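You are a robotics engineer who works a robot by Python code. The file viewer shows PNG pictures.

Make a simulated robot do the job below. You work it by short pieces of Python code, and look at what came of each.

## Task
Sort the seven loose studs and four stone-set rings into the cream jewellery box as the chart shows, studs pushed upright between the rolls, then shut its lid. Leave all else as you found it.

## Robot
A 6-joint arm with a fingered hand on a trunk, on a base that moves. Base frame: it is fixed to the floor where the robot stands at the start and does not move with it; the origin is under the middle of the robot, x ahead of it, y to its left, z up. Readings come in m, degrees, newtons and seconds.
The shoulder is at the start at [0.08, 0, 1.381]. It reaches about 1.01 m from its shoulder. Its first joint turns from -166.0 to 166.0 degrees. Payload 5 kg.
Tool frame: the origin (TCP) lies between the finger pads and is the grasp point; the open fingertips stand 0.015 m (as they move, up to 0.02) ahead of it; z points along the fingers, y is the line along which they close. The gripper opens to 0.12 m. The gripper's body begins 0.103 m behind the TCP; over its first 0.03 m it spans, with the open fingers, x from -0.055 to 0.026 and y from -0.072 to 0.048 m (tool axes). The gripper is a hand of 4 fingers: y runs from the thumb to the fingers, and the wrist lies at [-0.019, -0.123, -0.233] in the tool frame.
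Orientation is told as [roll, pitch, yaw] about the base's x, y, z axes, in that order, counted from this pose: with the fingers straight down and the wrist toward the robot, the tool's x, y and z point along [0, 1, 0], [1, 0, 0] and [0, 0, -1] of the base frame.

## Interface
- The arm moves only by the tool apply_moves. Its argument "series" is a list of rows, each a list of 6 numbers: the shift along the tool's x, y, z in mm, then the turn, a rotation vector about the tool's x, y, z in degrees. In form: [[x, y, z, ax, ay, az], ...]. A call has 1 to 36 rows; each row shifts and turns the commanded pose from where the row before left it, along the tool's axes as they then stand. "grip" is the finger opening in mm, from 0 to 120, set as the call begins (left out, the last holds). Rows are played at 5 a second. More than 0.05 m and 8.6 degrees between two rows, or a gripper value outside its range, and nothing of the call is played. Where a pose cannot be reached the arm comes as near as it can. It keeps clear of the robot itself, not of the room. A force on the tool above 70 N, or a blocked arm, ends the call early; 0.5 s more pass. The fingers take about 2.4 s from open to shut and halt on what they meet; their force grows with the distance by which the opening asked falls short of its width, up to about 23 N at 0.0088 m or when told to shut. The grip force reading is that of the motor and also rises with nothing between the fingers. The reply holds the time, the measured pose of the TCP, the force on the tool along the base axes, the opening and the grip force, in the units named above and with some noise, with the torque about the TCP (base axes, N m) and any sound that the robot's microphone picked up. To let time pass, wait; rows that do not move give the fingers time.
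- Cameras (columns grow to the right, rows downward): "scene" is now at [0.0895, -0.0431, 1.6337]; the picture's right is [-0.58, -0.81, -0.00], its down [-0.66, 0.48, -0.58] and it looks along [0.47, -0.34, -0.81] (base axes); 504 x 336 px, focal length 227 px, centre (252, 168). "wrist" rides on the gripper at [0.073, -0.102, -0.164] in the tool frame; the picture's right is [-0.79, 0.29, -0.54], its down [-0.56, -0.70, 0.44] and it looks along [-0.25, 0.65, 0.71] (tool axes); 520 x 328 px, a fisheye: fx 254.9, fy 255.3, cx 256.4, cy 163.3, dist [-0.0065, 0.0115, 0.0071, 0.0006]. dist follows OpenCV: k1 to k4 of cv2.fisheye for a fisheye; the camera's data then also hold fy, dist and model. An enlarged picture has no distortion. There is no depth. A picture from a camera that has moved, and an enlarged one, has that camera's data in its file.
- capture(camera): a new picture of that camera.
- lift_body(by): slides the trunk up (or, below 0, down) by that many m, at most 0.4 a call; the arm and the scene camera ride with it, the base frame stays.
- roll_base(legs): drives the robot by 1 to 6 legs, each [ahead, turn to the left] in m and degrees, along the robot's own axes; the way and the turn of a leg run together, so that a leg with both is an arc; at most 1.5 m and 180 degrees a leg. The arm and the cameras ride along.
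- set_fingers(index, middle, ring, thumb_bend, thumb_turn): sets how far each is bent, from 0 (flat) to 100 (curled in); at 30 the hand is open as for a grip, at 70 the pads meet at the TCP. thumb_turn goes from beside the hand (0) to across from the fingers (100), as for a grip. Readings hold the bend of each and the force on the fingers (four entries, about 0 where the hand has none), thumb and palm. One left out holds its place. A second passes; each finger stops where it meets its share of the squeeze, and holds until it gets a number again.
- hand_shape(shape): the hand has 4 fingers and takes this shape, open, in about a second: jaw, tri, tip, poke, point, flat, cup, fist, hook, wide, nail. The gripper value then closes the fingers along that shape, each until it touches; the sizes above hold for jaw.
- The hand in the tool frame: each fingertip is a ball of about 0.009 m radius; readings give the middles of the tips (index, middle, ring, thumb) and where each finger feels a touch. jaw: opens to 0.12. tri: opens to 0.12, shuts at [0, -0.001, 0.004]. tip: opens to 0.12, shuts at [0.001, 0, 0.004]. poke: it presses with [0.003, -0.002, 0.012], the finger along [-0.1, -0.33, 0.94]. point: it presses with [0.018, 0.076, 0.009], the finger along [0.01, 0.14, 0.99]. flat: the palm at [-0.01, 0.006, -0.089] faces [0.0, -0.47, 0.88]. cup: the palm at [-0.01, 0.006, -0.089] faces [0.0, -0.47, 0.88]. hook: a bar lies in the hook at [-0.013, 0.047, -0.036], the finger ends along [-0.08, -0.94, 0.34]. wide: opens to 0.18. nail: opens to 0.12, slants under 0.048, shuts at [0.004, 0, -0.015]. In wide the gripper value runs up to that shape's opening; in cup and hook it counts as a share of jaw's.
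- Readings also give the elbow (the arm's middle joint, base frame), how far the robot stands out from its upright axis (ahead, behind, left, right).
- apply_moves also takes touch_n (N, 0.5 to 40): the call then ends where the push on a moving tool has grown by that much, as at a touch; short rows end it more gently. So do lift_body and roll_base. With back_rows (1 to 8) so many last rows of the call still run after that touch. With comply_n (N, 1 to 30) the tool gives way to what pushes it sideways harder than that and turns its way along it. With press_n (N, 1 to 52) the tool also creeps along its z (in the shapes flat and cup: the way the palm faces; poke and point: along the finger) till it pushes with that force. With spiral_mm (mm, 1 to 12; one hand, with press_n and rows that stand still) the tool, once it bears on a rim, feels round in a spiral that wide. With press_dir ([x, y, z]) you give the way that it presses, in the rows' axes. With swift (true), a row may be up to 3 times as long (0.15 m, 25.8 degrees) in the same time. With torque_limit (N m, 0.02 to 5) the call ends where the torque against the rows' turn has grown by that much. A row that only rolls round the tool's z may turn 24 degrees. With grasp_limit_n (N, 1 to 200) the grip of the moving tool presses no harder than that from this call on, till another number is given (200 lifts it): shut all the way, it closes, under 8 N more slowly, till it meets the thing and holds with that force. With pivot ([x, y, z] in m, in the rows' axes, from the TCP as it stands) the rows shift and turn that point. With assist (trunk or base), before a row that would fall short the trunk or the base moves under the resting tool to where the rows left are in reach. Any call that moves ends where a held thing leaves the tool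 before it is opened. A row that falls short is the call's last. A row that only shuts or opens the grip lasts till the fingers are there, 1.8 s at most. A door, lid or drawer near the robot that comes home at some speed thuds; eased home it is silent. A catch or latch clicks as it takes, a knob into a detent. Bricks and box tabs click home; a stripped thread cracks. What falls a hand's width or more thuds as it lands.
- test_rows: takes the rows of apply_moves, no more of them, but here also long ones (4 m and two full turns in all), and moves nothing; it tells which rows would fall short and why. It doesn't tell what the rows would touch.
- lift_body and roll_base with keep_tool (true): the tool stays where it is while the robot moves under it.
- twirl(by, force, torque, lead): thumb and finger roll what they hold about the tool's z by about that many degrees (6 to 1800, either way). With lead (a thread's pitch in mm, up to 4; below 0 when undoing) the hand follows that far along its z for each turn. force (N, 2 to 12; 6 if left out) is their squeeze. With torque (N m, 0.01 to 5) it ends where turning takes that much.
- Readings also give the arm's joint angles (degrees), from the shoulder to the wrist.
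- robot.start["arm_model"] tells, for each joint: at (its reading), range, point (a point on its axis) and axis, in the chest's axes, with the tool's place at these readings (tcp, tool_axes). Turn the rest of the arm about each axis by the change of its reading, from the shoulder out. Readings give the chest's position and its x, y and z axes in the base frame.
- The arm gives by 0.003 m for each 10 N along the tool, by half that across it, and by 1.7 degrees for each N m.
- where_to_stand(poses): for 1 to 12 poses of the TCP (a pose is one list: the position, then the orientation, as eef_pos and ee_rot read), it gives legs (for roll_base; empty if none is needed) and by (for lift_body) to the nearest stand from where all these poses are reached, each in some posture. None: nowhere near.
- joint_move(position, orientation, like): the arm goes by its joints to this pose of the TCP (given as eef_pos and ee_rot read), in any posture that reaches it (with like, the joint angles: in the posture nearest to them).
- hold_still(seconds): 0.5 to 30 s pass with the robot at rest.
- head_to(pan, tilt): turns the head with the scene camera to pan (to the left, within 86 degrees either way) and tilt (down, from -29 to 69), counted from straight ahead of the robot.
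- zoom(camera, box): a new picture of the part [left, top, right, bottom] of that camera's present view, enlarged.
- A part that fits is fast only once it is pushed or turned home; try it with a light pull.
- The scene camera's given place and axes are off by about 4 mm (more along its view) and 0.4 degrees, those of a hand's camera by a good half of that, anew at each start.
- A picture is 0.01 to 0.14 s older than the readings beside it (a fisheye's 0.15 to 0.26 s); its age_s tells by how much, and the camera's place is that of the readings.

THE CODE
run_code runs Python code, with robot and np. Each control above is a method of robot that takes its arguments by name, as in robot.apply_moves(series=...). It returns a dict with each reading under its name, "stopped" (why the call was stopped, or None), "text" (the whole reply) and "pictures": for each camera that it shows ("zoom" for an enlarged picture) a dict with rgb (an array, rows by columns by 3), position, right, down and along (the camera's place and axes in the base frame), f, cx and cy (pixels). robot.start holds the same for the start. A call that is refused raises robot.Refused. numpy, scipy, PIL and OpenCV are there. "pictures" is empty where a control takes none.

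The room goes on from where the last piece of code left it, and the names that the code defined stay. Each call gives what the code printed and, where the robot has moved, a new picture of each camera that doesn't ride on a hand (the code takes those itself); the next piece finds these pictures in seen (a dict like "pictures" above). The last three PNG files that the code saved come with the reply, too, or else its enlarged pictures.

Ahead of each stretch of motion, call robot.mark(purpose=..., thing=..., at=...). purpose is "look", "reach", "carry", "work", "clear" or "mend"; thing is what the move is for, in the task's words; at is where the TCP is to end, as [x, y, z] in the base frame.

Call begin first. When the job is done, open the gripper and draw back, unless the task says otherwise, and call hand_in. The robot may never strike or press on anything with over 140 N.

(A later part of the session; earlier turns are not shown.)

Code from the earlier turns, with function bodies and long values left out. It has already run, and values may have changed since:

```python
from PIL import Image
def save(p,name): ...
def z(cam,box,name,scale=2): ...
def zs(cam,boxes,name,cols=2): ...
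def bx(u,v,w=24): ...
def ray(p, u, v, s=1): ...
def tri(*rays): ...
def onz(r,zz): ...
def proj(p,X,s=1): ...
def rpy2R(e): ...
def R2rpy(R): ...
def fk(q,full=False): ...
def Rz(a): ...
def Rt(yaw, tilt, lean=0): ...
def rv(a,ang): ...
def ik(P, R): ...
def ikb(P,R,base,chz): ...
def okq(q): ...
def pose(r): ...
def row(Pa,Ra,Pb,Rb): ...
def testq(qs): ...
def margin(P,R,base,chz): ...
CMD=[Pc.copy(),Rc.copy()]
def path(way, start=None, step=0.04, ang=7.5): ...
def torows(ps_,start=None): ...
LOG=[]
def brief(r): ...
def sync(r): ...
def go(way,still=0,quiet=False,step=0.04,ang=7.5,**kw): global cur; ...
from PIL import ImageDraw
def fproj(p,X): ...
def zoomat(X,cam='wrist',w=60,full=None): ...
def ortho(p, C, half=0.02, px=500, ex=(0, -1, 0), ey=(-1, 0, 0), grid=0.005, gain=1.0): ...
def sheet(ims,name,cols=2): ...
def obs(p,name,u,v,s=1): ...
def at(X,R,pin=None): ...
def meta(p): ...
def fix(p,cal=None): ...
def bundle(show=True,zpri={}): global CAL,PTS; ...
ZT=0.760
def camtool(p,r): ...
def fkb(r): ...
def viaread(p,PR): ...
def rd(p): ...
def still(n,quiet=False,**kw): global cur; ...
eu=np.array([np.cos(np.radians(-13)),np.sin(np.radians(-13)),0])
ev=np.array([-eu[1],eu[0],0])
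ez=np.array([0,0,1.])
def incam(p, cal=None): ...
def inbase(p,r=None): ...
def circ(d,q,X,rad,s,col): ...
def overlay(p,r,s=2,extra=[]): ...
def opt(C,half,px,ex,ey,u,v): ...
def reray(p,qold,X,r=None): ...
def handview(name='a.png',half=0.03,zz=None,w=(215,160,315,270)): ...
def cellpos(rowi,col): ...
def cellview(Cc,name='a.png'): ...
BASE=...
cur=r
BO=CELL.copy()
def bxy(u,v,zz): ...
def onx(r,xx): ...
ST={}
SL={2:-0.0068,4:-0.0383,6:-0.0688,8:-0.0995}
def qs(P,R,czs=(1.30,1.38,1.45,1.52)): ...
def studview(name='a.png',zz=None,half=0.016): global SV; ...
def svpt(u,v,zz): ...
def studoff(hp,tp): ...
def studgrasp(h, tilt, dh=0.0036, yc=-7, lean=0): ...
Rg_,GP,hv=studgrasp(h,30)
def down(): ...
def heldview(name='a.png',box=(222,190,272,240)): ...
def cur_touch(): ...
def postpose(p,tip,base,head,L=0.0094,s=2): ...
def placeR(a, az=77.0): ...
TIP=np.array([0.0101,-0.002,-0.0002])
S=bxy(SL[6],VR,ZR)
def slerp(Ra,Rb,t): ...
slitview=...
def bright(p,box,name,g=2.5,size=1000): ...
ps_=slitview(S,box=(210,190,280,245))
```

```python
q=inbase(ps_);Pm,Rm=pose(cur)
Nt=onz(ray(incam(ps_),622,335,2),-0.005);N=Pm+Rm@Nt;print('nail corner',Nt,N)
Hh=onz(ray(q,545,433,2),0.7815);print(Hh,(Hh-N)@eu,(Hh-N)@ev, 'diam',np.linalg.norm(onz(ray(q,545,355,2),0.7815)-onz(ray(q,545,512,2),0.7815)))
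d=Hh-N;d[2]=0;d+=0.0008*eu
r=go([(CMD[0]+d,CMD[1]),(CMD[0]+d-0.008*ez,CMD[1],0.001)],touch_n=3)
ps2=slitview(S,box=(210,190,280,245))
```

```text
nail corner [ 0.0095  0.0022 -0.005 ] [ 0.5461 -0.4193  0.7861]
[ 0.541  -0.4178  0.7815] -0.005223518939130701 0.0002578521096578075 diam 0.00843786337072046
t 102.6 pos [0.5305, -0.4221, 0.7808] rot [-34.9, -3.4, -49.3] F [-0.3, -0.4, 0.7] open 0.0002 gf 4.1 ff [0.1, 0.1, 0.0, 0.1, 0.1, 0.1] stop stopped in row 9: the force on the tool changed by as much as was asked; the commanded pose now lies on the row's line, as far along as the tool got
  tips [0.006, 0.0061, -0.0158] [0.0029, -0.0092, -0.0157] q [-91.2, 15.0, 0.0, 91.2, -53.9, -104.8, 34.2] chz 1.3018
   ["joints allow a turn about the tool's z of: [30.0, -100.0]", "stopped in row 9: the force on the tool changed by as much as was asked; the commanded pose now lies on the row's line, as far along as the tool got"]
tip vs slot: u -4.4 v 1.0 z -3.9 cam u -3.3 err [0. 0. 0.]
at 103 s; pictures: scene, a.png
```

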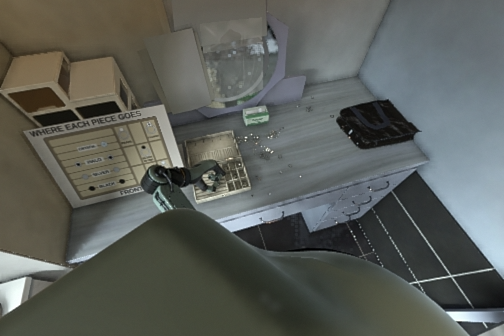

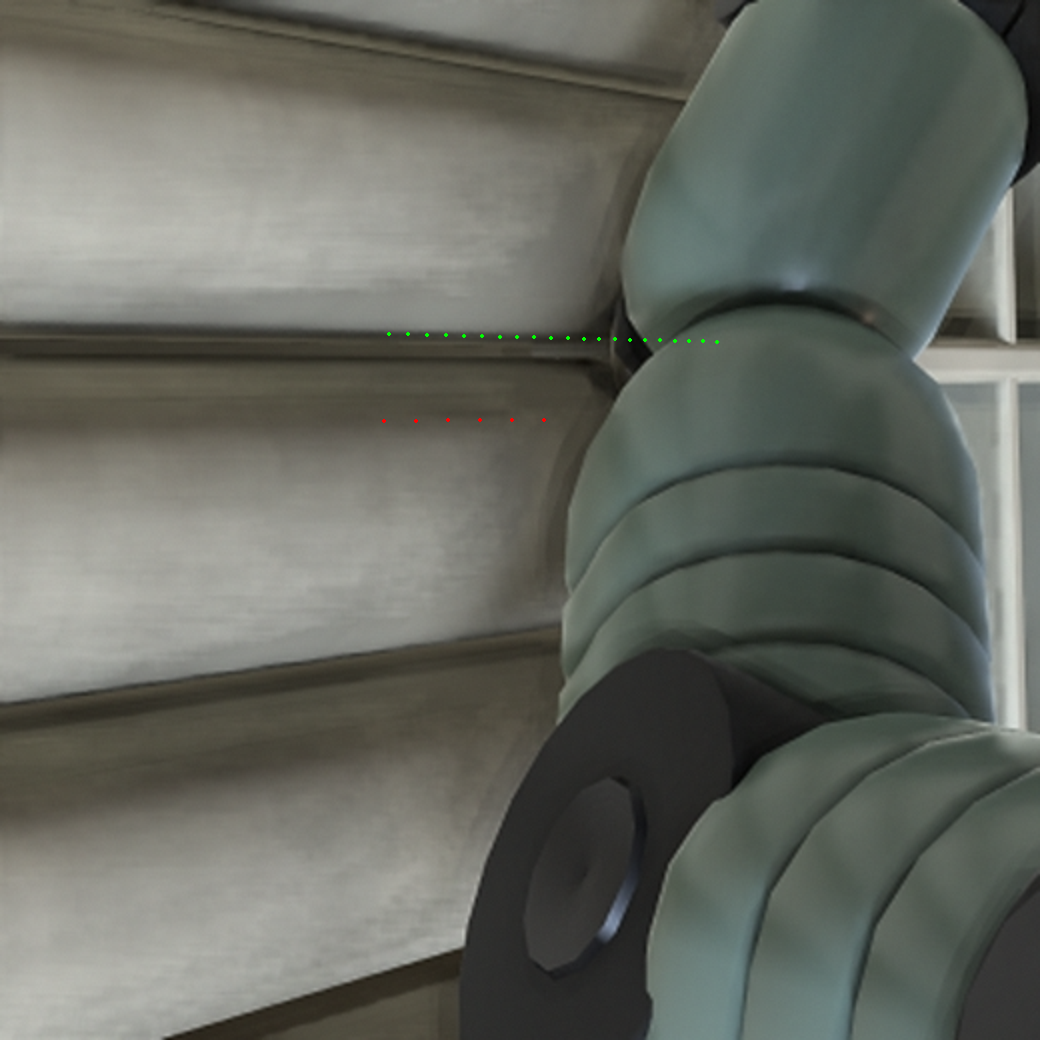

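```python
robot.mark(purpose='clear',thing='silver stud',at=list(CMD[0]+0.012*ez))
r=go([(CMD[0]+0.006*ez,CMD[1]),(CMD[0]+0.012*ez+0.0045*eu,CMD[1])],still=1,quiet=True)
ps3=slitview(S,box=(210,190,280,245))
def sideview(p,r,X,half=0.012,px=480):
    # vertical plane across the slit through X
    return ortho(inbase(p,r),X,half,px,ex=eu,ey=-ez,grid=0,gain=1.5)
Hs=Hh.copy()
sheet([ortho(inbase(ps_,LOG[-3]),Hs,0.025,600,ex=-eu,ey=ev,grid=0.005,gain=1.5),ortho(inbase(ps3),Hs,0.025,600,ex=-eu,ey=ev,grid=0.005,gain=1.5)],'b.png')
```

```text
tip vs slot: u 0.3 v -0.7 z 8.7 cam u 1.5 err [-0.0002 -0.0018  0.0006]
at 103 s; pictures: scene, a.png, b.png
```

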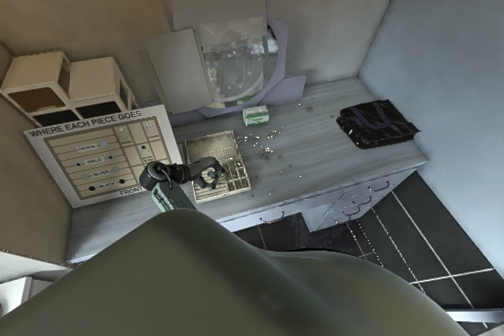

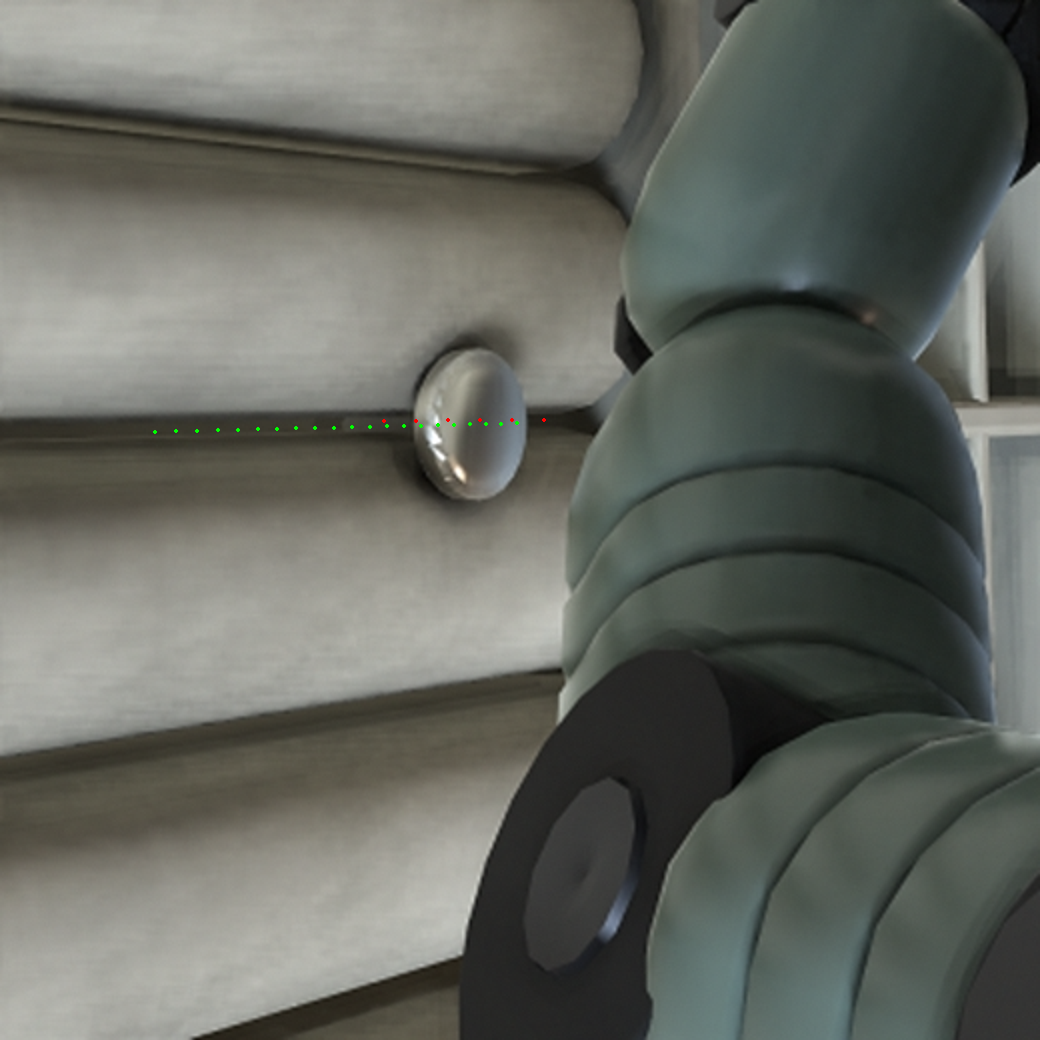

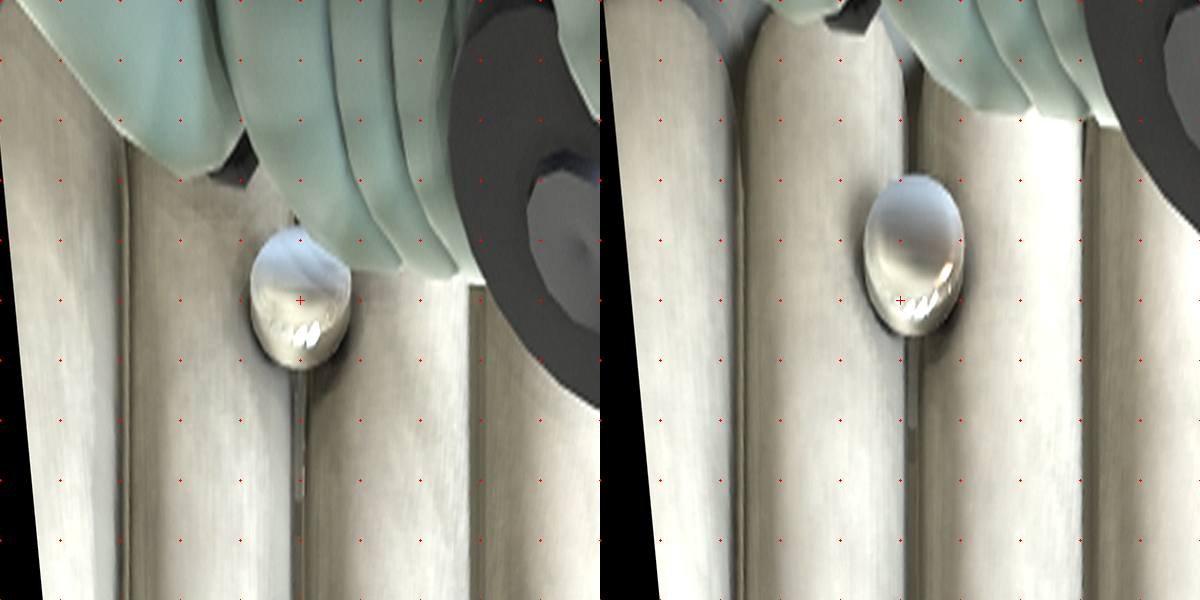

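```python
def go(way,still=0,quiet=False,step=0.04,ang=7.5,**kw):
    global cur
    pp=path(way,step=step,ang=ang); rows=torows(pp)+[[0]*6]*still
    assert len(rows)<=36,len(rows)
    r=robot.apply_moves(series=rows,**kw); cur=r; LOG.append(r)
    CMD[0],CMD[1]=pp[-1][0].copy(),pp[-1][1].copy()
    if r['stopped'] or 'press_n' in kw or 'comply_n' in kw or 'short' in r['text']: sync(r)
    else:
        Pm,Rm=pose(r);CMD[0]=CMD[0]+0.4*(Pm-CMD[0]);CMD[1]=slerp(CMD[1],Rm,0.4)
    if not quiet: brief(r)
    return r
def cmdread(): return {'eef_pos':CMD[0].copy(),'ee_rot':R2rpy(CMD[1])}
def studview(name='a.png',half=0.016,gph=None):
    # gph: known height of the grip point over the desk (when the thumb stands on it)
    global SV
    p=robot.zoom(camera='wrist',box=[222,180,292,250])['pictures']['zoom'];rr=cmdread();Pm,Rm=pose(rr)
    if gph is not None: rr['eef_pos'][2]+=ZT+gph-(Pm+Rm@GP)[2];Pm,Rm=pose(rr)
    Cn=Pm+Rm@GP;hz=Cn[2];Cn[2]=ZT+0.0043
    ey=Rm[:,1].copy();ey[2]=0;ey/=np.linalg.norm(ey);ex=np.cross(ez,ey)
    sheet([overlay(p,cur,1,extra=[GP]).resize((640,640),Image.BICUBIC),ortho(inbase(p,rr),Cn,half,640,ex=-ex,ey=-ey,gain=1.4,grid=0.002)],name)
    SV=dict(p=p,Cn=Cn,ex=ex,ey=ey,half=half,r=rr);print('grip point height %.1f (cmd %.1f, read %.1f)'%((hz-ZT)*1000,((CMD[0]+CMD[1]@GP)[2]-ZT)*1000,((pose(cur)[0]+CMD[1]@GP)[2]-ZT)*1000))
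    return p
def unit(h): return np.array([np.cos(np.radians(h)),np.sin(np.radians(h)),0])
H,h0=ST['silverA'];T=H+0.0087*unit(h0);h=35;H=T-0.0087*unit(h);H[2]=ZT+0.0043
Rg,GP,hv=studgrasp(h,30,dh=0.0033)
def reachway(H,Rg,clear=0.03):
    G0=CMD[0]+CMD[1]@GP
    dist=np.linalg.norm((H-G0)[:2]);zt=max(G0[2],0.815)
    A=G0+(H-G0)*0.15;A[2]=zt;B=G0+(H-G0)*0.85;B[2]=zt
    return [at(A,slerp(CMD[1],Rg,0.15),GP),at(B,slerp(CMD[1],Rg,0.9),GP),at(H+0.025*ez,Rg,GP),at(H+0.005*ez,Rg,GP)+(0.011,)]
way=reachway(H,Rg)
t=robot.test_rows(series=torows(path(way)))['text'];print(t)
robot.mark(purpose='reach',thing='silver stud',at=list(at(H,Rg,GP)[0]))
if t.startswith('every'):
    r=go(way,grip=20)
    r=go([(CMD[0]-0.008*ez,CMD[1],0.0015)],touch_n=1.5)
    p=studview(gph=0.00485)
```

```text
every row is in reach
fingertips at the last pose, as now bent (base frame): [[0.485, -0.585, 0.776], [0.444, -0.595, 0.81], [0.423, -0.603, 0.807], [0.475, -0.573, 0.776]]
t 106.1 pos [0.4835, -0.5786, 0.7616] rot [30.1, -0.2, -62.0] F [-0.8, 0.7, 0.4] open 0.0206 gf 0.0 ff [0.0, 0.1, 0.0, 0.1, 0.1, 0.0] stop None
  tips [0.0036, 0.0194, -0.0146] [0.0033, -0.0204, -0.0171] q [-41.7, -8.9, 0.0, 115.1, 8.1, -60.4, 33.0] chz 1.3023
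   ["joints allow a turn about the tool's z of: [80.0, -140.0]"]
t 107.7 pos [0.4844, -0.5786, 0.755] rot [30.0, -0.2, -61.9] F [0.3, -0.8, -0.5] open 0.0204 gf 0.2 ff [0.0, 0.1, 0.0, 0.0, 0.4, 0.1] stop stopped in row 5: the force on the tool changed by as much as was asked; the commanded pose now lies on the row's line, as far along as the tool got
  tips [0.0036, 0.0194, -0.0146] [0.0033, -0.0204, -0.0171] q [-41.8, -8.9, 0.0, 114.3, 7.9, -59.6, 33.0] chz 1.3023
   ['touch: [-, -, -, [-0.0025, -0.0231, -0.0065]]', "joints allow a turn about the tool's z of: [80.0, -150.0]", "stopped in row 5: the force on the tool changed by as much as was asked; the commanded pose now lies on the row's line, as far along as the tool got"]
grip point height 4.9 (cmd 4.8, read 4.8)
at 108 s; pictures: scene, a.png
```

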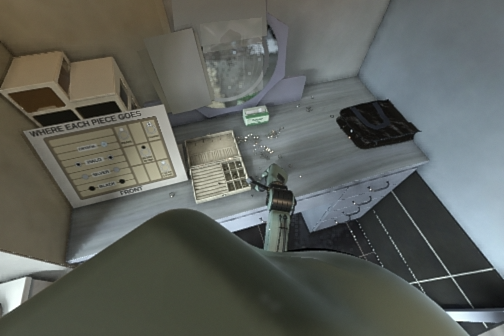

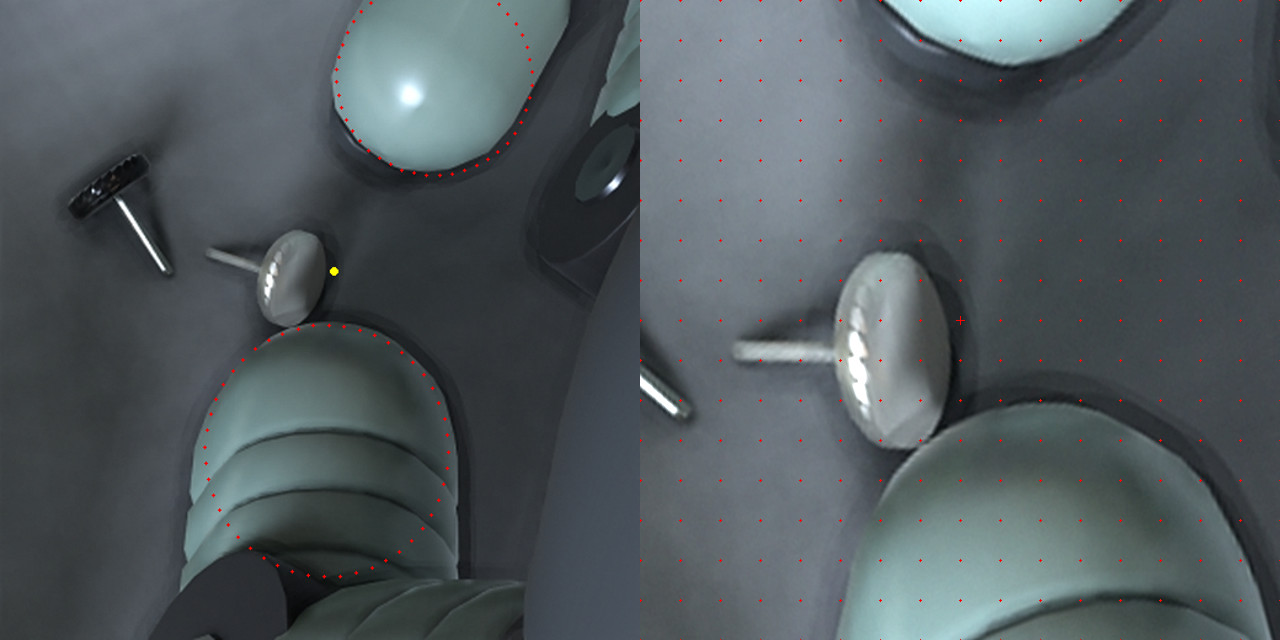

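```python
def align(hp,tp,want=7.0):
    # shift of the hand that puts the head, once rolled about its tip to the wanted angle, on the grip point
    d,ang=studoff(hp,tp);T=svpt(*tp,ZT+0.0004);H=SV['Cn']+d;L=np.linalg.norm((T-H)[:2])
    Hf=T-L*(Rz(want)@SV['ex']);dd=Hf-SV['Cn'];dd[2]=0
    print('shift along %.2f across %.2f'%(dd@SV['ex']*1000,dd@SV['ey']*1000));return dd
dd=align((892,351),(734,350))
r=go([(CMD[0]+dd+0.0002*ez,CMD[1])],quiet=True)
r=still(2,grip=6,grasp_limit_n=4)
p=studview(gph=0.005)
```

```text
off along h 3.40, across -1.55 mm, yaw -15.5, len 9.70
shift along 3.14 across 1.90
t 109.7 pos [0.4867, -0.5794, 0.7545] rot [30.0, -0.3, -61.9] F [0.0, 0.2, 0.6] open 0.0058 gf 0.1 ff [0.0, 0.1, 0.1, 0.0, 0.7, 0.0] stop None
  tips [0.0049, 0.0122, -0.0141] [0.0031, -0.0131, -0.0175] q [-42.0, -8.6, 0.0, 114.0, 7.7, -59.6, 33.3] chz 1.3023
   ['mean force: [-0.5, -0.09, 0.48]', 'touch: [-, -, -, [-0.0042, -0.0156, -0.0075]]', "joints allow a turn about the tool's z of: [80.0, -150.0]"]
grip point height 5.0 (cmd 4.7, read 4.3)
at 110 s; pictures: scene, a.png
```

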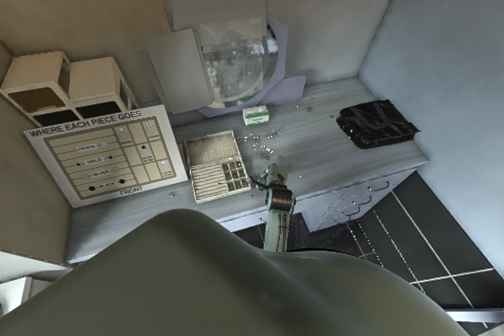

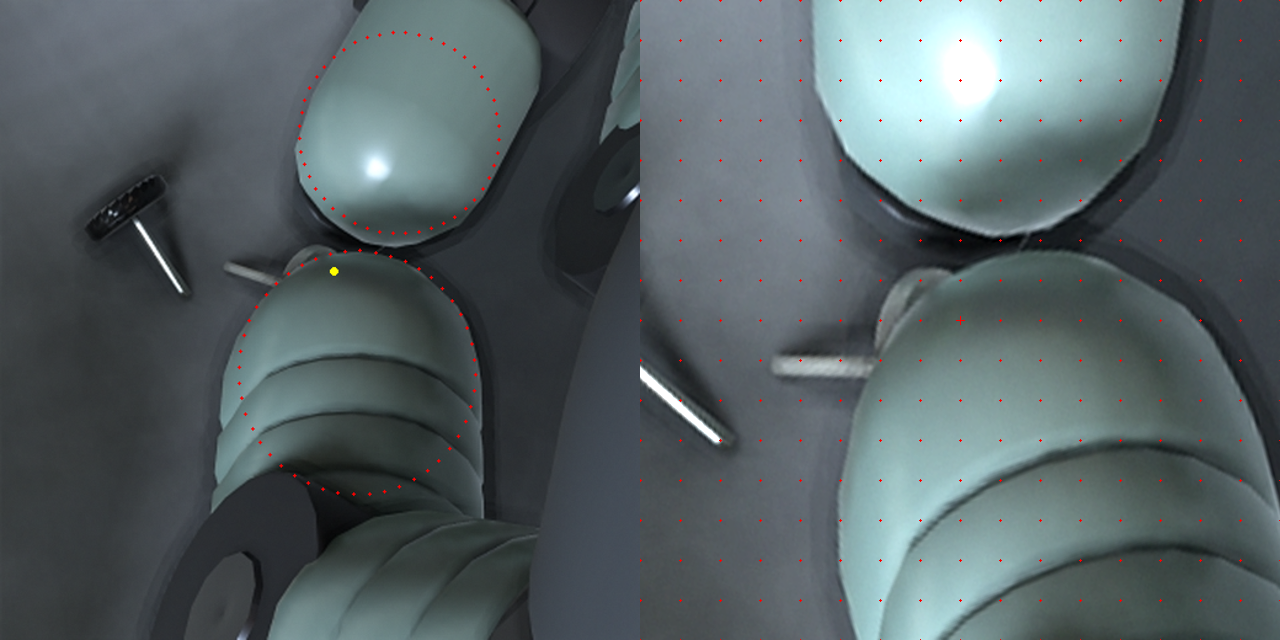

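```python
pw=robot.capture(camera='wrist')['pictures']['wrist']
Image.fromarray(pw['rgb']).resize((1040,656),Image.BICUBIC).save('a.png')
sc=zoomat([0.46,-0.55,0.77],'scene',40);Image.fromarray(sc['rgb']).resize((1008,int(1008*sc['rgb'].shape[0]/sc['rgb'].shape[1])),Image.BICUBIC).save('b.png')
pz=robot.zoom(camera='wrist',box=[150,190,310,328])['pictures']['zoom']
G=CMD[0]+CMD[1]@GP
ortho(inbase(pz,SV['r']),[G[0],G[1],0.784],0.07,840,ex=-ev,ey=-eu,grid=0.01,gain=1.4).save('c.png')
print((G-BO)@eu,(G-BO)@ev)
```

```text
-0.08450352615905453 -0.12337915143008639
at 110 s; pictures: a.png, b.png, c.png
```

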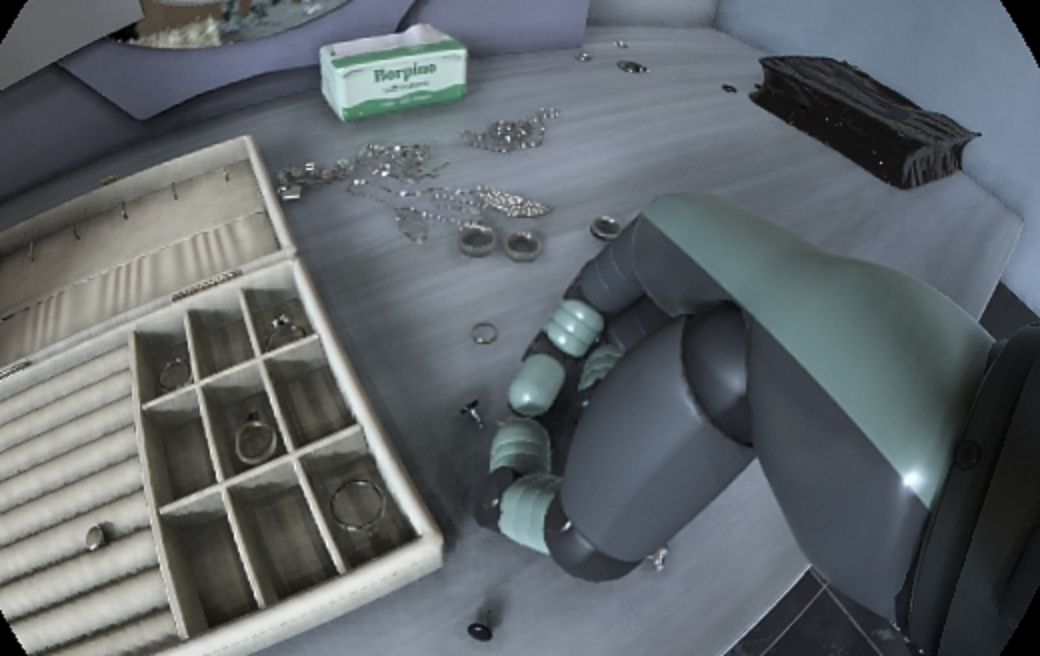

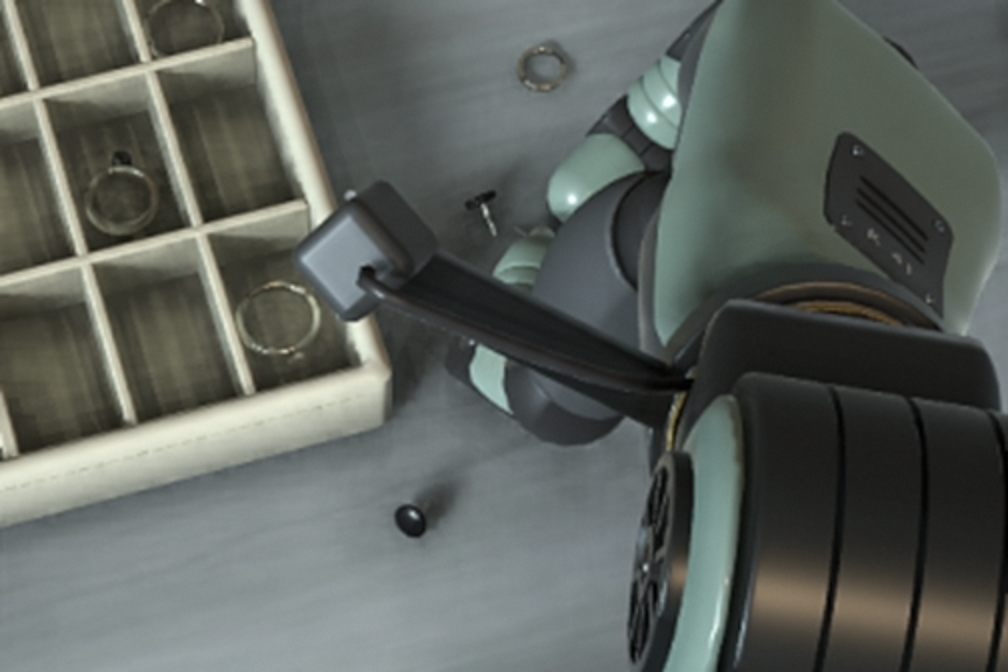

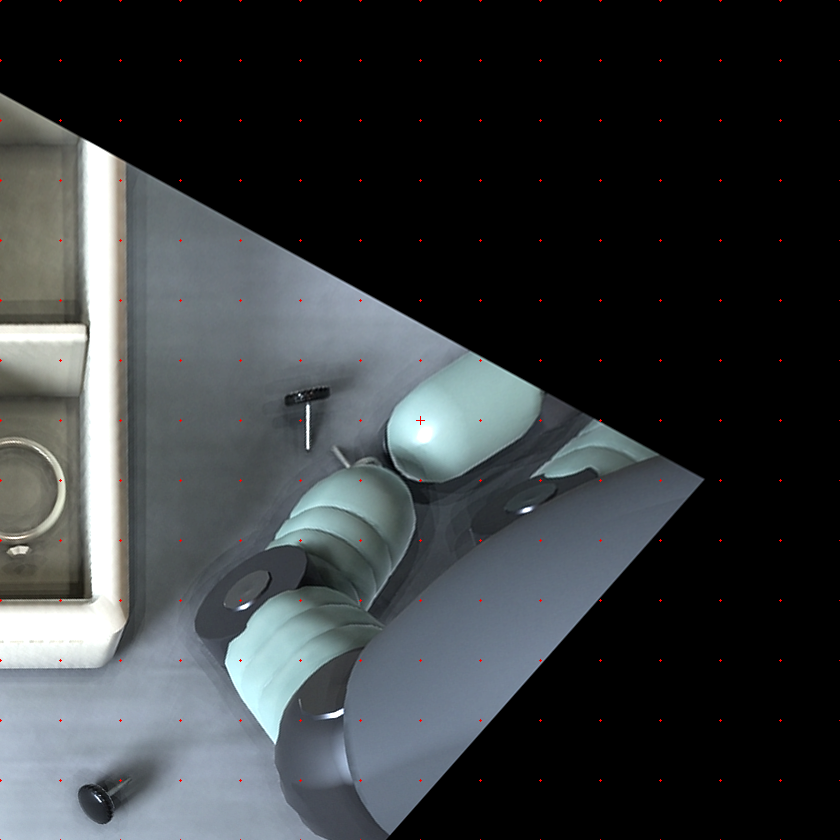

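```python
robot.mark(purpose='work',thing='silver stud',at=list(CMD[0]+0.007*SV['ey']))
r=go([(CMD[0]+0.007*SV['ey']+0.0006*ez,CMD[1],0.002)],still=1)
p=studview()
```

```text
t 110.9 pos [0.4906, -0.5865, 0.7572] rot [30.0, -0.3, -61.9] F [-0.6, 0.4, 0.2] open 0.0058 gf 0.0 ff [0.1, 0.0, 0.0, 0.0, 0.0, 0.0] stop None
  tips [0.0049, 0.0122, -0.0141] [0.0021, -0.0135, -0.0167] q [-41.5, -7.5, 0.0, 113.2, 8.1, -59.9, 32.8] chz 1.3023
   ["joints allow a turn about the tool's z of: [80.0, -150.0]"]
grip point height 6.0 (cmd 6.0, read 7.0)
at 111 s; pictures: scene, a.png
```

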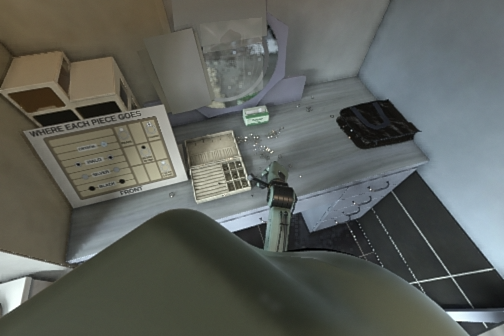

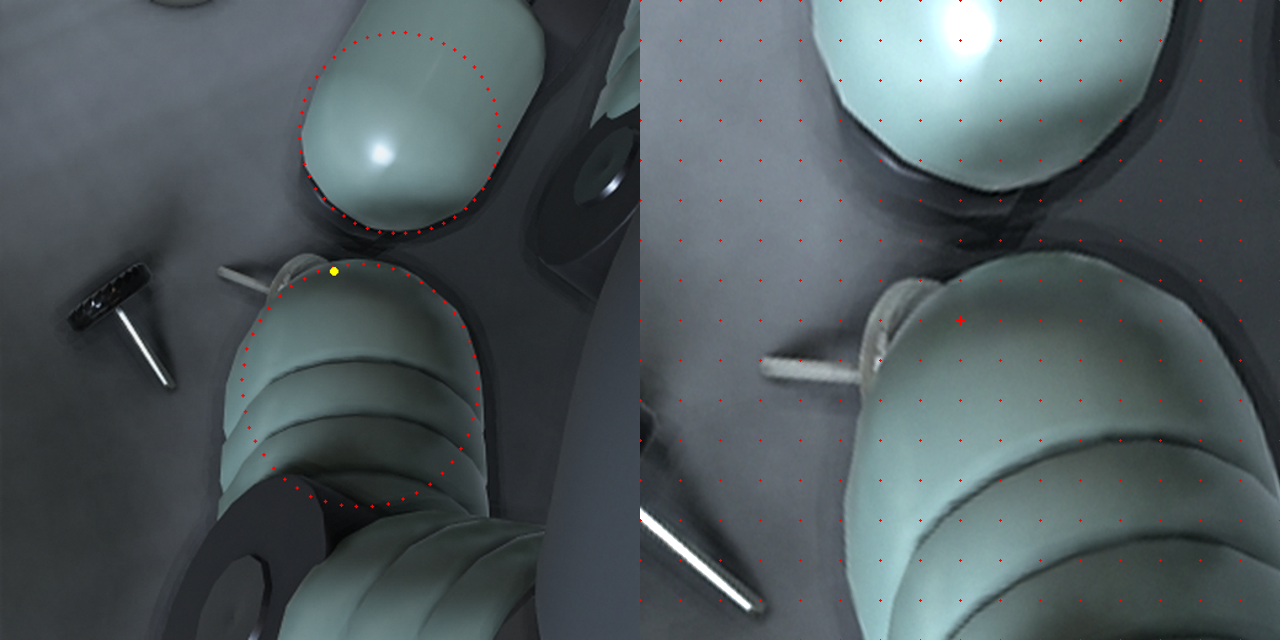

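```python
d,ang=studoff((917,378),(762,366))
H=SV['Cn']+d;h=np.degrees(np.arctan2(SV['ex'][1],SV['ex'][0]))+ang
Rg,GP,hv=studgrasp(h,30,dh=0.0031,yc=-5)
robot.mark(purpose='reach',thing='silver stud',at=list(at(H,Rg,GP)[0]))
r=go([at(H+0.002*ez,Rg,GP),at(H-0.003*ez,Rg,GP)+(0.0015,)],grip=10,touch_n=1.5,ang=6)
p=studview(gph=0.00485)
```

```text
off along h 2.15, across -2.90 mm, yaw -19.0, len 9.68
t 113.0 pos [0.4919, -0.5824, 0.7555] rot [30.0, 0.0, -85.9] F [0.4, 0.0, 0.2] open 0.0094 gf 0.0 ff [0.0, 0.1, 0.1, 0.1, 0.8, 0.0] stop stopped in row 8: the force on the tool changed by as much as was asked; the commanded pose now lies on the row's line, as far along as the tool got
  tips [0.0048, 0.0144, -0.014] [0.0031, -0.015, -0.0175] q [-55.6, -8.5, 0.0, 114.0, -22.2, -64.6, 74.1] chz 1.3023
   ['touch: [-, -, -, [-0.0033, -0.016, -0.007]]', "joints allow a turn about the tool's z of: [70.0, -190.0]", "stopped in row 8: the force on the tool changed by as much as was asked; the commanded pose now lies on the row's line, as far along as the tool got"]
grip point height 4.9 (cmd 5.3, read 5.3)
at 113 s; pictures: scene, a.png
```

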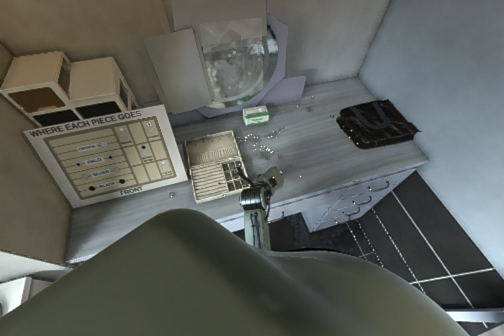

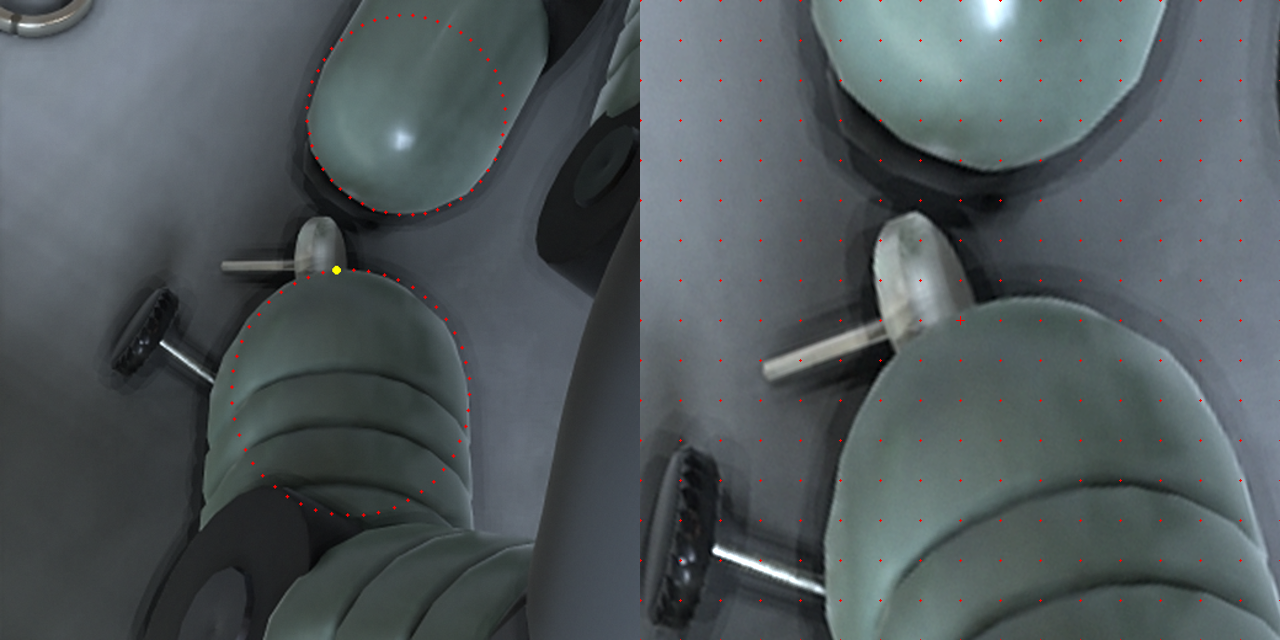

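```python
def nudge(dd):
    return go([(CMD[0]+dd+0.001*ez,CMD[1]),(CMD[0]+dd+0.001*ez,CMD[1]),(CMD[0]+dd-0.004*ez,CMD[1],0.001)],touch_n=1.5)
d,ang=studoff((927,310),(764,373))
r=nudge(d)
p=studview(gph=0.00485)
```

```text
off along h 1.65, across 0.50 mm, yaw 5.7, len 9.64
t 114.4 pos [0.492, -0.5825, 0.7554] rot [30.0, 0.0, -85.9] F [0.5, 0.0, 0.2] open 0.0098 gf 0.1 ff [0.0, 0.1, 0.1, 0.1, 0.5, 0.1] stop stopped in row 5: the force on the tool changed by as much as was asked; the commanded pose now lies on the row's line, as far along as the tool got
  tips [0.0048, 0.0144, -0.014] [0.0031, -0.015, -0.0175] q [-55.7, -8.2, 0.0, 113.8, -22.3, -64.7, 74.2] chz 1.3023
   ['touch: [-, -, -, [-0.0042, -0.0178, -0.0076]]', "joints allow a turn about the tool's z of: [70.0, -190.0]", "stopped in row 5: the force on the tool changed by as much as was asked; the commanded pose now lies on the row's line, as far along as the tool got"]
grip point height 4.9 (cmd 5.2, read 5.2)
at 114 s; pictures: scene, a.png
```

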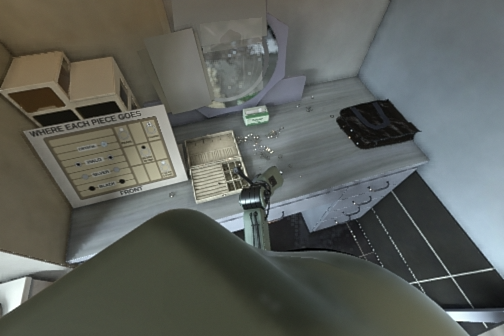

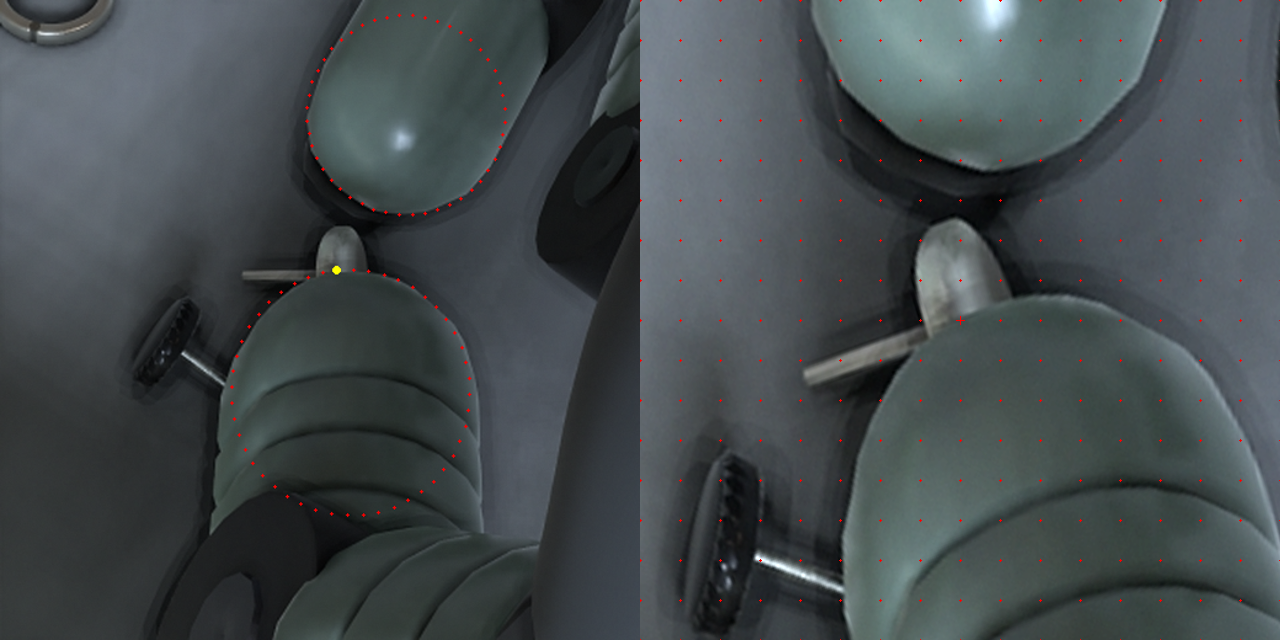

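```python
def closelift(grip=1.5):
    r=still(3,grip=grip,grasp_limit_n=4)
    p0=robot.zoom(camera='wrist',box=[222,190,272,240])['pictures']['zoom'];o0=overlay(p0,cur,1,extra=cur_touch())
    if len(cur_touch())<2 or min(r['finger forces'][0],r['finger forces'][4])<0.8:
        print('NOT HELD');studview();return None
    robot.mark(purpose='carry',thing=THING,at=list(S))
    r=go([(CMD[0]+[0,0,0.006],CMD[1],0.003),(CMD[0]+[0,0,0.03],CMD[1],0.008)])
    ph=robot.zoom(camera='wrist',box=[222,190,272,240])['pictures']['zoom']
    sheet([o0,overlay(ph,cur,1,extra=cur_touch())],'a.png');return ph
ZR=0.7805;VL=0.106
THING='silver stud';S=bxy(SL[6],VL,ZR)
ph=closelift()
```

```text
t 115.6 pos [0.4929, -0.5828, 0.7554] rot [30.0, 0.0, -85.9] F [-0.6, 0.4, 2.2] open 0.0005 gf 2.7 ff [3.8, 0.1, 0.1, 0.0, 4.2, 0.1] stop None
  tips [0.0054, 0.0096, -0.0133] [0.0031, -0.0106, -0.0161] q [-55.5, -8.3, 0.0, 113.8, -22.2, -64.6, 74.0] chz 1.3023
   ['mean force: [-0.31, 0.24, 1.3]', 'touch: [[0.0045, 0.0028, -0.0086], -, -, [0.0046, -0.0036, -0.0085]]', "joints allow a turn about the tool's z of: [70.0, -190.0]"]
t 117.1 pos [0.4936, -0.5829, 0.7855] rot [30.0, -0.1, -85.9] F [0.1, 1.3, 0.2] open 0.0004 gf 3.4 ff [3.6, 0.0, 0.0, 0.0, 3.6, 0.0] stop None
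  tips [0.0054, 0.0096, -0.0133] [0.0031, -0.0106, -0.0161] q [-55.5, -7.3, 0.0, 118.0, -21.4, -69.4, 72.0] chz 1.3023
   ['touch: [[0.0027, 0.0036, -0.0078], -, -, [0.004, -0.0052, -0.0079]]', "joints allow a turn about the tool's z of: [60.0, -180.0]"]
at 117 s; pictures: scene, a.png
```

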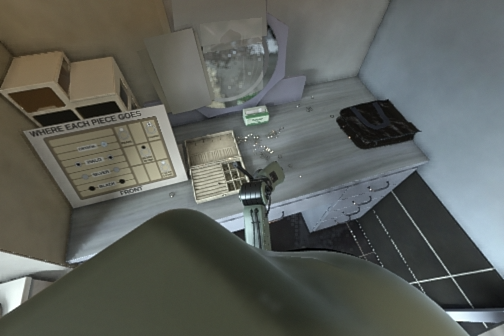

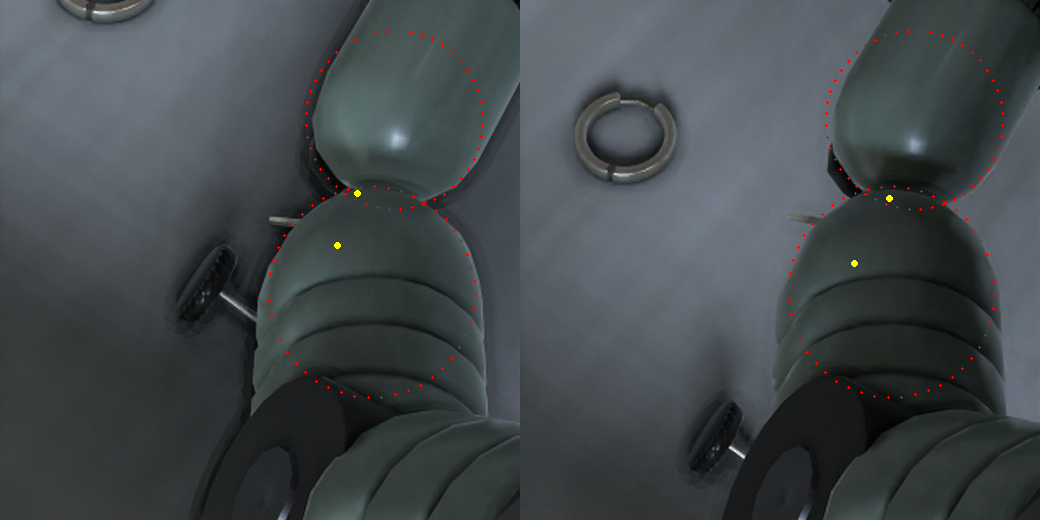

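```python
bright(ph,(250,180,350,250),'b.png',g=2)
for hd in ([0.004,-0.0012,-0.0085],[0.0045,-0.0012,-0.008],[0.0035,-0.0012,-0.008]): postpose(ph,(267,215.5),(298,221.5),hd,s=1)
```

```text
head off plane -0.28 mm, across-view 8.33 mm; tip [ 0.0099 -0.0005 -0.0012] a [0.6369 0.0958 0.765 ] tilt from z 39.8 side 5.5
head off plane -0.26 mm, across-view 7.67 mm; tip [ 0.0095  0.0001 -0.0001] a [0.5381 0.1647 0.8266] tilt from z 33.1 side 9.5
head off plane 0.09 mm, across-view 8.55 mm; tip [ 0.0099 -0.0005 -0.0011] a [0.6727 0.0681 0.7368] tilt from z 42.4 side 3.9
at 117 s; pictures: b.png
```

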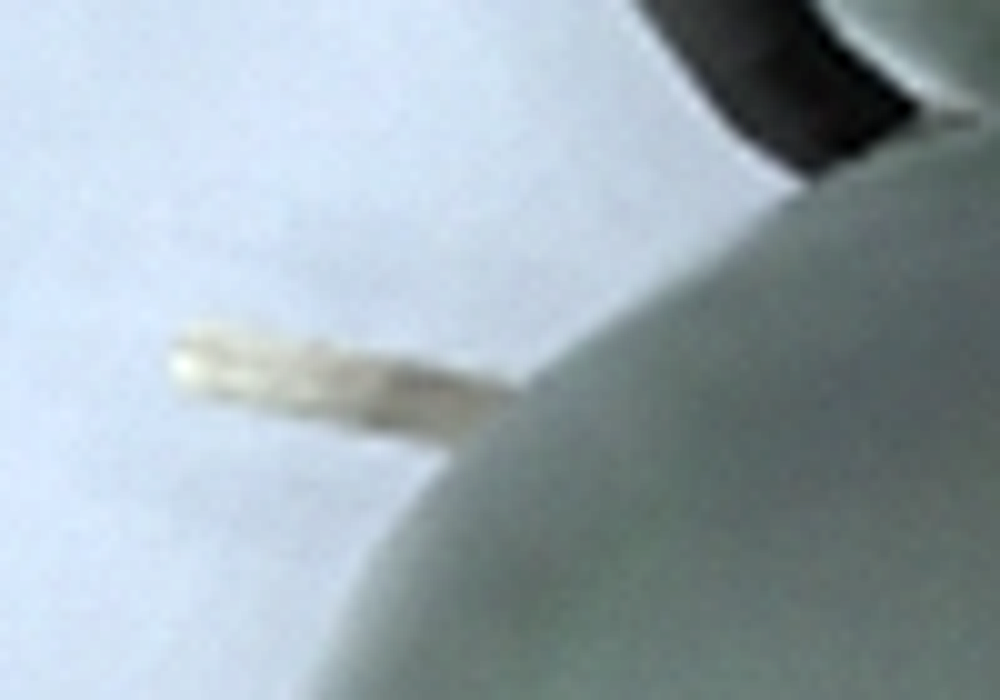

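```python
def slitview(S,name='a.png',box=(212,190,276,240),g=1.3):
    global SLV
    p=robot.zoom(camera='wrist',box=list(box))['pictures']['zoom'];rr=cmdread();Pm,Rm=pose(rr)
    im=Image.fromarray(p['rgb']).resize((1040,1040),Image.BICUBIC).point(lambda v:min(255,int(v*g)));d=ImageDraw.Draw(im);q=inbase(p,rr)
    for k in np.arange(0.008,0.021,0.002):
        u=proj(q,[S[0],S[1],0.776]+k*ev,2);d.ellipse([u[0]-1.5,u[1]-1.5,u[0]+1.5,u[1]+1.5],fill=(0,255,0))
    T=Pm+Rm@TIP
    for k in np.arange(0,0.0101,0.002):
        u=proj(q,T-k*ez,2);d.ellipse([u[0]-1.5,u[1]-1.5,u[0]+1.5,u[1]+1.5],fill=(255,0,0))
    im.crop((0,130,1040,760)).save(name);print('tip vs slot: u %.1f v %.1f z %.1f'%((T-S)@eu*1000,(T-S)@ev*1000,(T-S)[2]*1000),'cam u %.1f'%((q['position']-S)@eu*1000))
    SLV=(p,q,T);return p
def slitoff(tip,slit):
    # pixels in the cropped picture; gives the shift along eu that brings the tip over the slit
    p,q,T=SLV;o,d=ray(q,tip[0],tip[1]+130,2);A=o+d*((T-o)@d)
    B=onz(ray(q,slit[0],slit[1]+130,2),0.7765);du=(B-A)@eu;print('shift u %.2f'%(du*1000),'slit at u %.1f'%((B-BO)@eu*1000));return du*eu
def carry(S,Rp,hover=0.003):
    T0=CMD[0]+CMD[1]@TIP
    A=T0+(S-T0)*0.15;A[2]=0.815;B=T0+(S-T0)*0.85;B[2]=0.812
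    way=[at(A,slerp(CMD[1],Rp,0.15),TIP),at(B,slerp(CMD[1],Rp,0.88),TIP),at(S+[0,0,0.015],Rp,TIP),at(S+[0,0,hover],Rp,TIP)+(0.006,)]
    t=robot.test_rows(series=torows(path(way)))['text']
    if not t.startswith('every'): print(t);return None
    return go(way,still=2)
TIP=np.array([0.0097,-0.0003,-0.0008]);Rp=placeR([0.58,0.04,0.81]);print(R2rpy(Rp),ikb(*at(S,Rp,TIP),BASE,1.302)[0])
r=carry(S,Rp)
ps_=slitview(S)
```

```text
[-35.6045   2.2992 -46.6525] [ -95.6222   20.1241    0.       86.1207  -50.1527 -109.2539   33.3948]
t 120.4 pos [0.5497, -0.3644, 0.7893] rot [-35.6, 2.4, -46.7] F [0.3, 0.5, -0.4] open 0.0 gf 2.8 ff [2.6, 0.0, 0.1, 0.1, 2.8, 0.0] stop None
  tips [0.0051, 0.0084, -0.0143] [0.0031, -0.0106, -0.0161] q [-95.5, 20.5, 0.0, 86.2, -50.1, -109.5, 33.0] chz 1.3023
   ['mean force: [-0.03, -0.11, -0.13]', 'touch: [[0.0035, 0.0018, -0.011], -, -, [0.0021, -0.0043, -0.0071]]', "joints allow a turn about the tool's z of: [20.0, -90.0]"]
tip vs slot: u 0.8 v 0.4 z 3.3 cam u 0.9
at 120 s; pictures: scene, a.png
```

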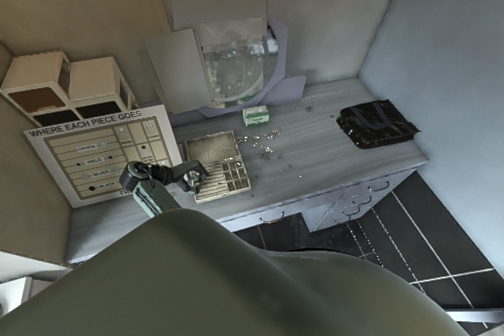

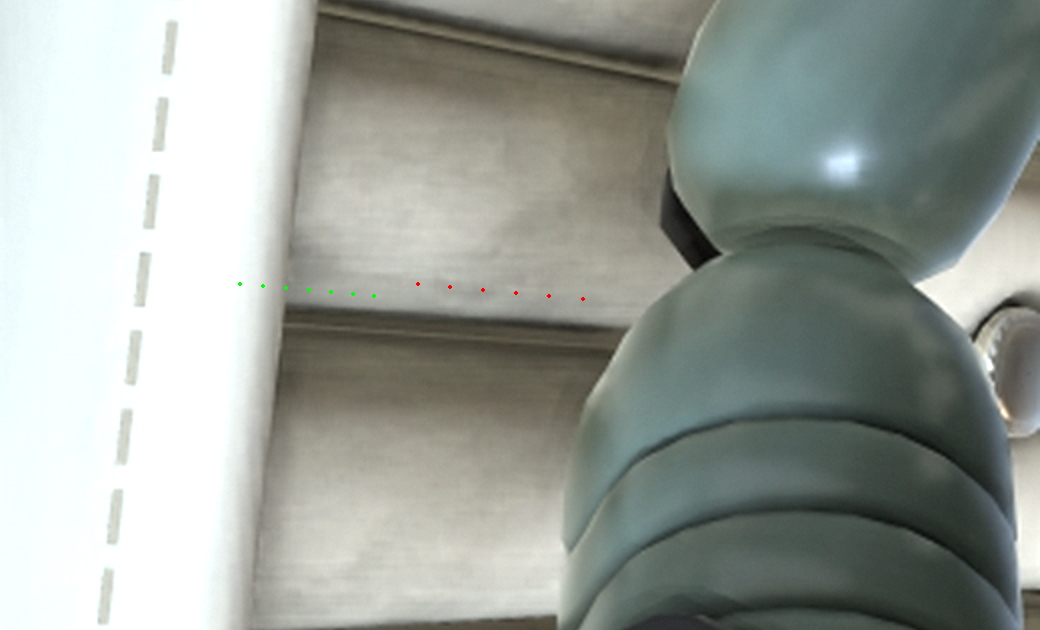

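```python
G=CMD[0]+CMD[1]@np.array([0.003,-0.001,-0.008])
sc=zoomat(G+[-0.007,0.006,0],'scene',18);Image.fromarray(sc['rgb']).resize((1008,int(1008*sc['rgb'].shape[0]/sc['rgb'].shape[1])),Image.BICUBIC).save('b.png')
ph2=robot.zoom(camera='wrist',box=[230,190,280,240])['pictures']['zoom']
im=overlay(ph2,cur,2,extra=cur_touch()).point(lambda v:min(255,int(v*1.5)));im.save('a.png')
print([ (l['touch'] if 'touch' in l else None) for l in LOG[-3:]])
```

```text
[[[0.0045, 0.0028, -0.0086], None, None, [0.0046, -0.0036, -0.0085]], [[0.0027, 0.0036, -0.0078], None, None, [0.004, -0.0052, -0.0079]], [[0.0035, 0.0018, -0.011], None, None, [0.0021, -0.0043, -0.0071]]]
at 120 s; pictures: b.png, a.png
```

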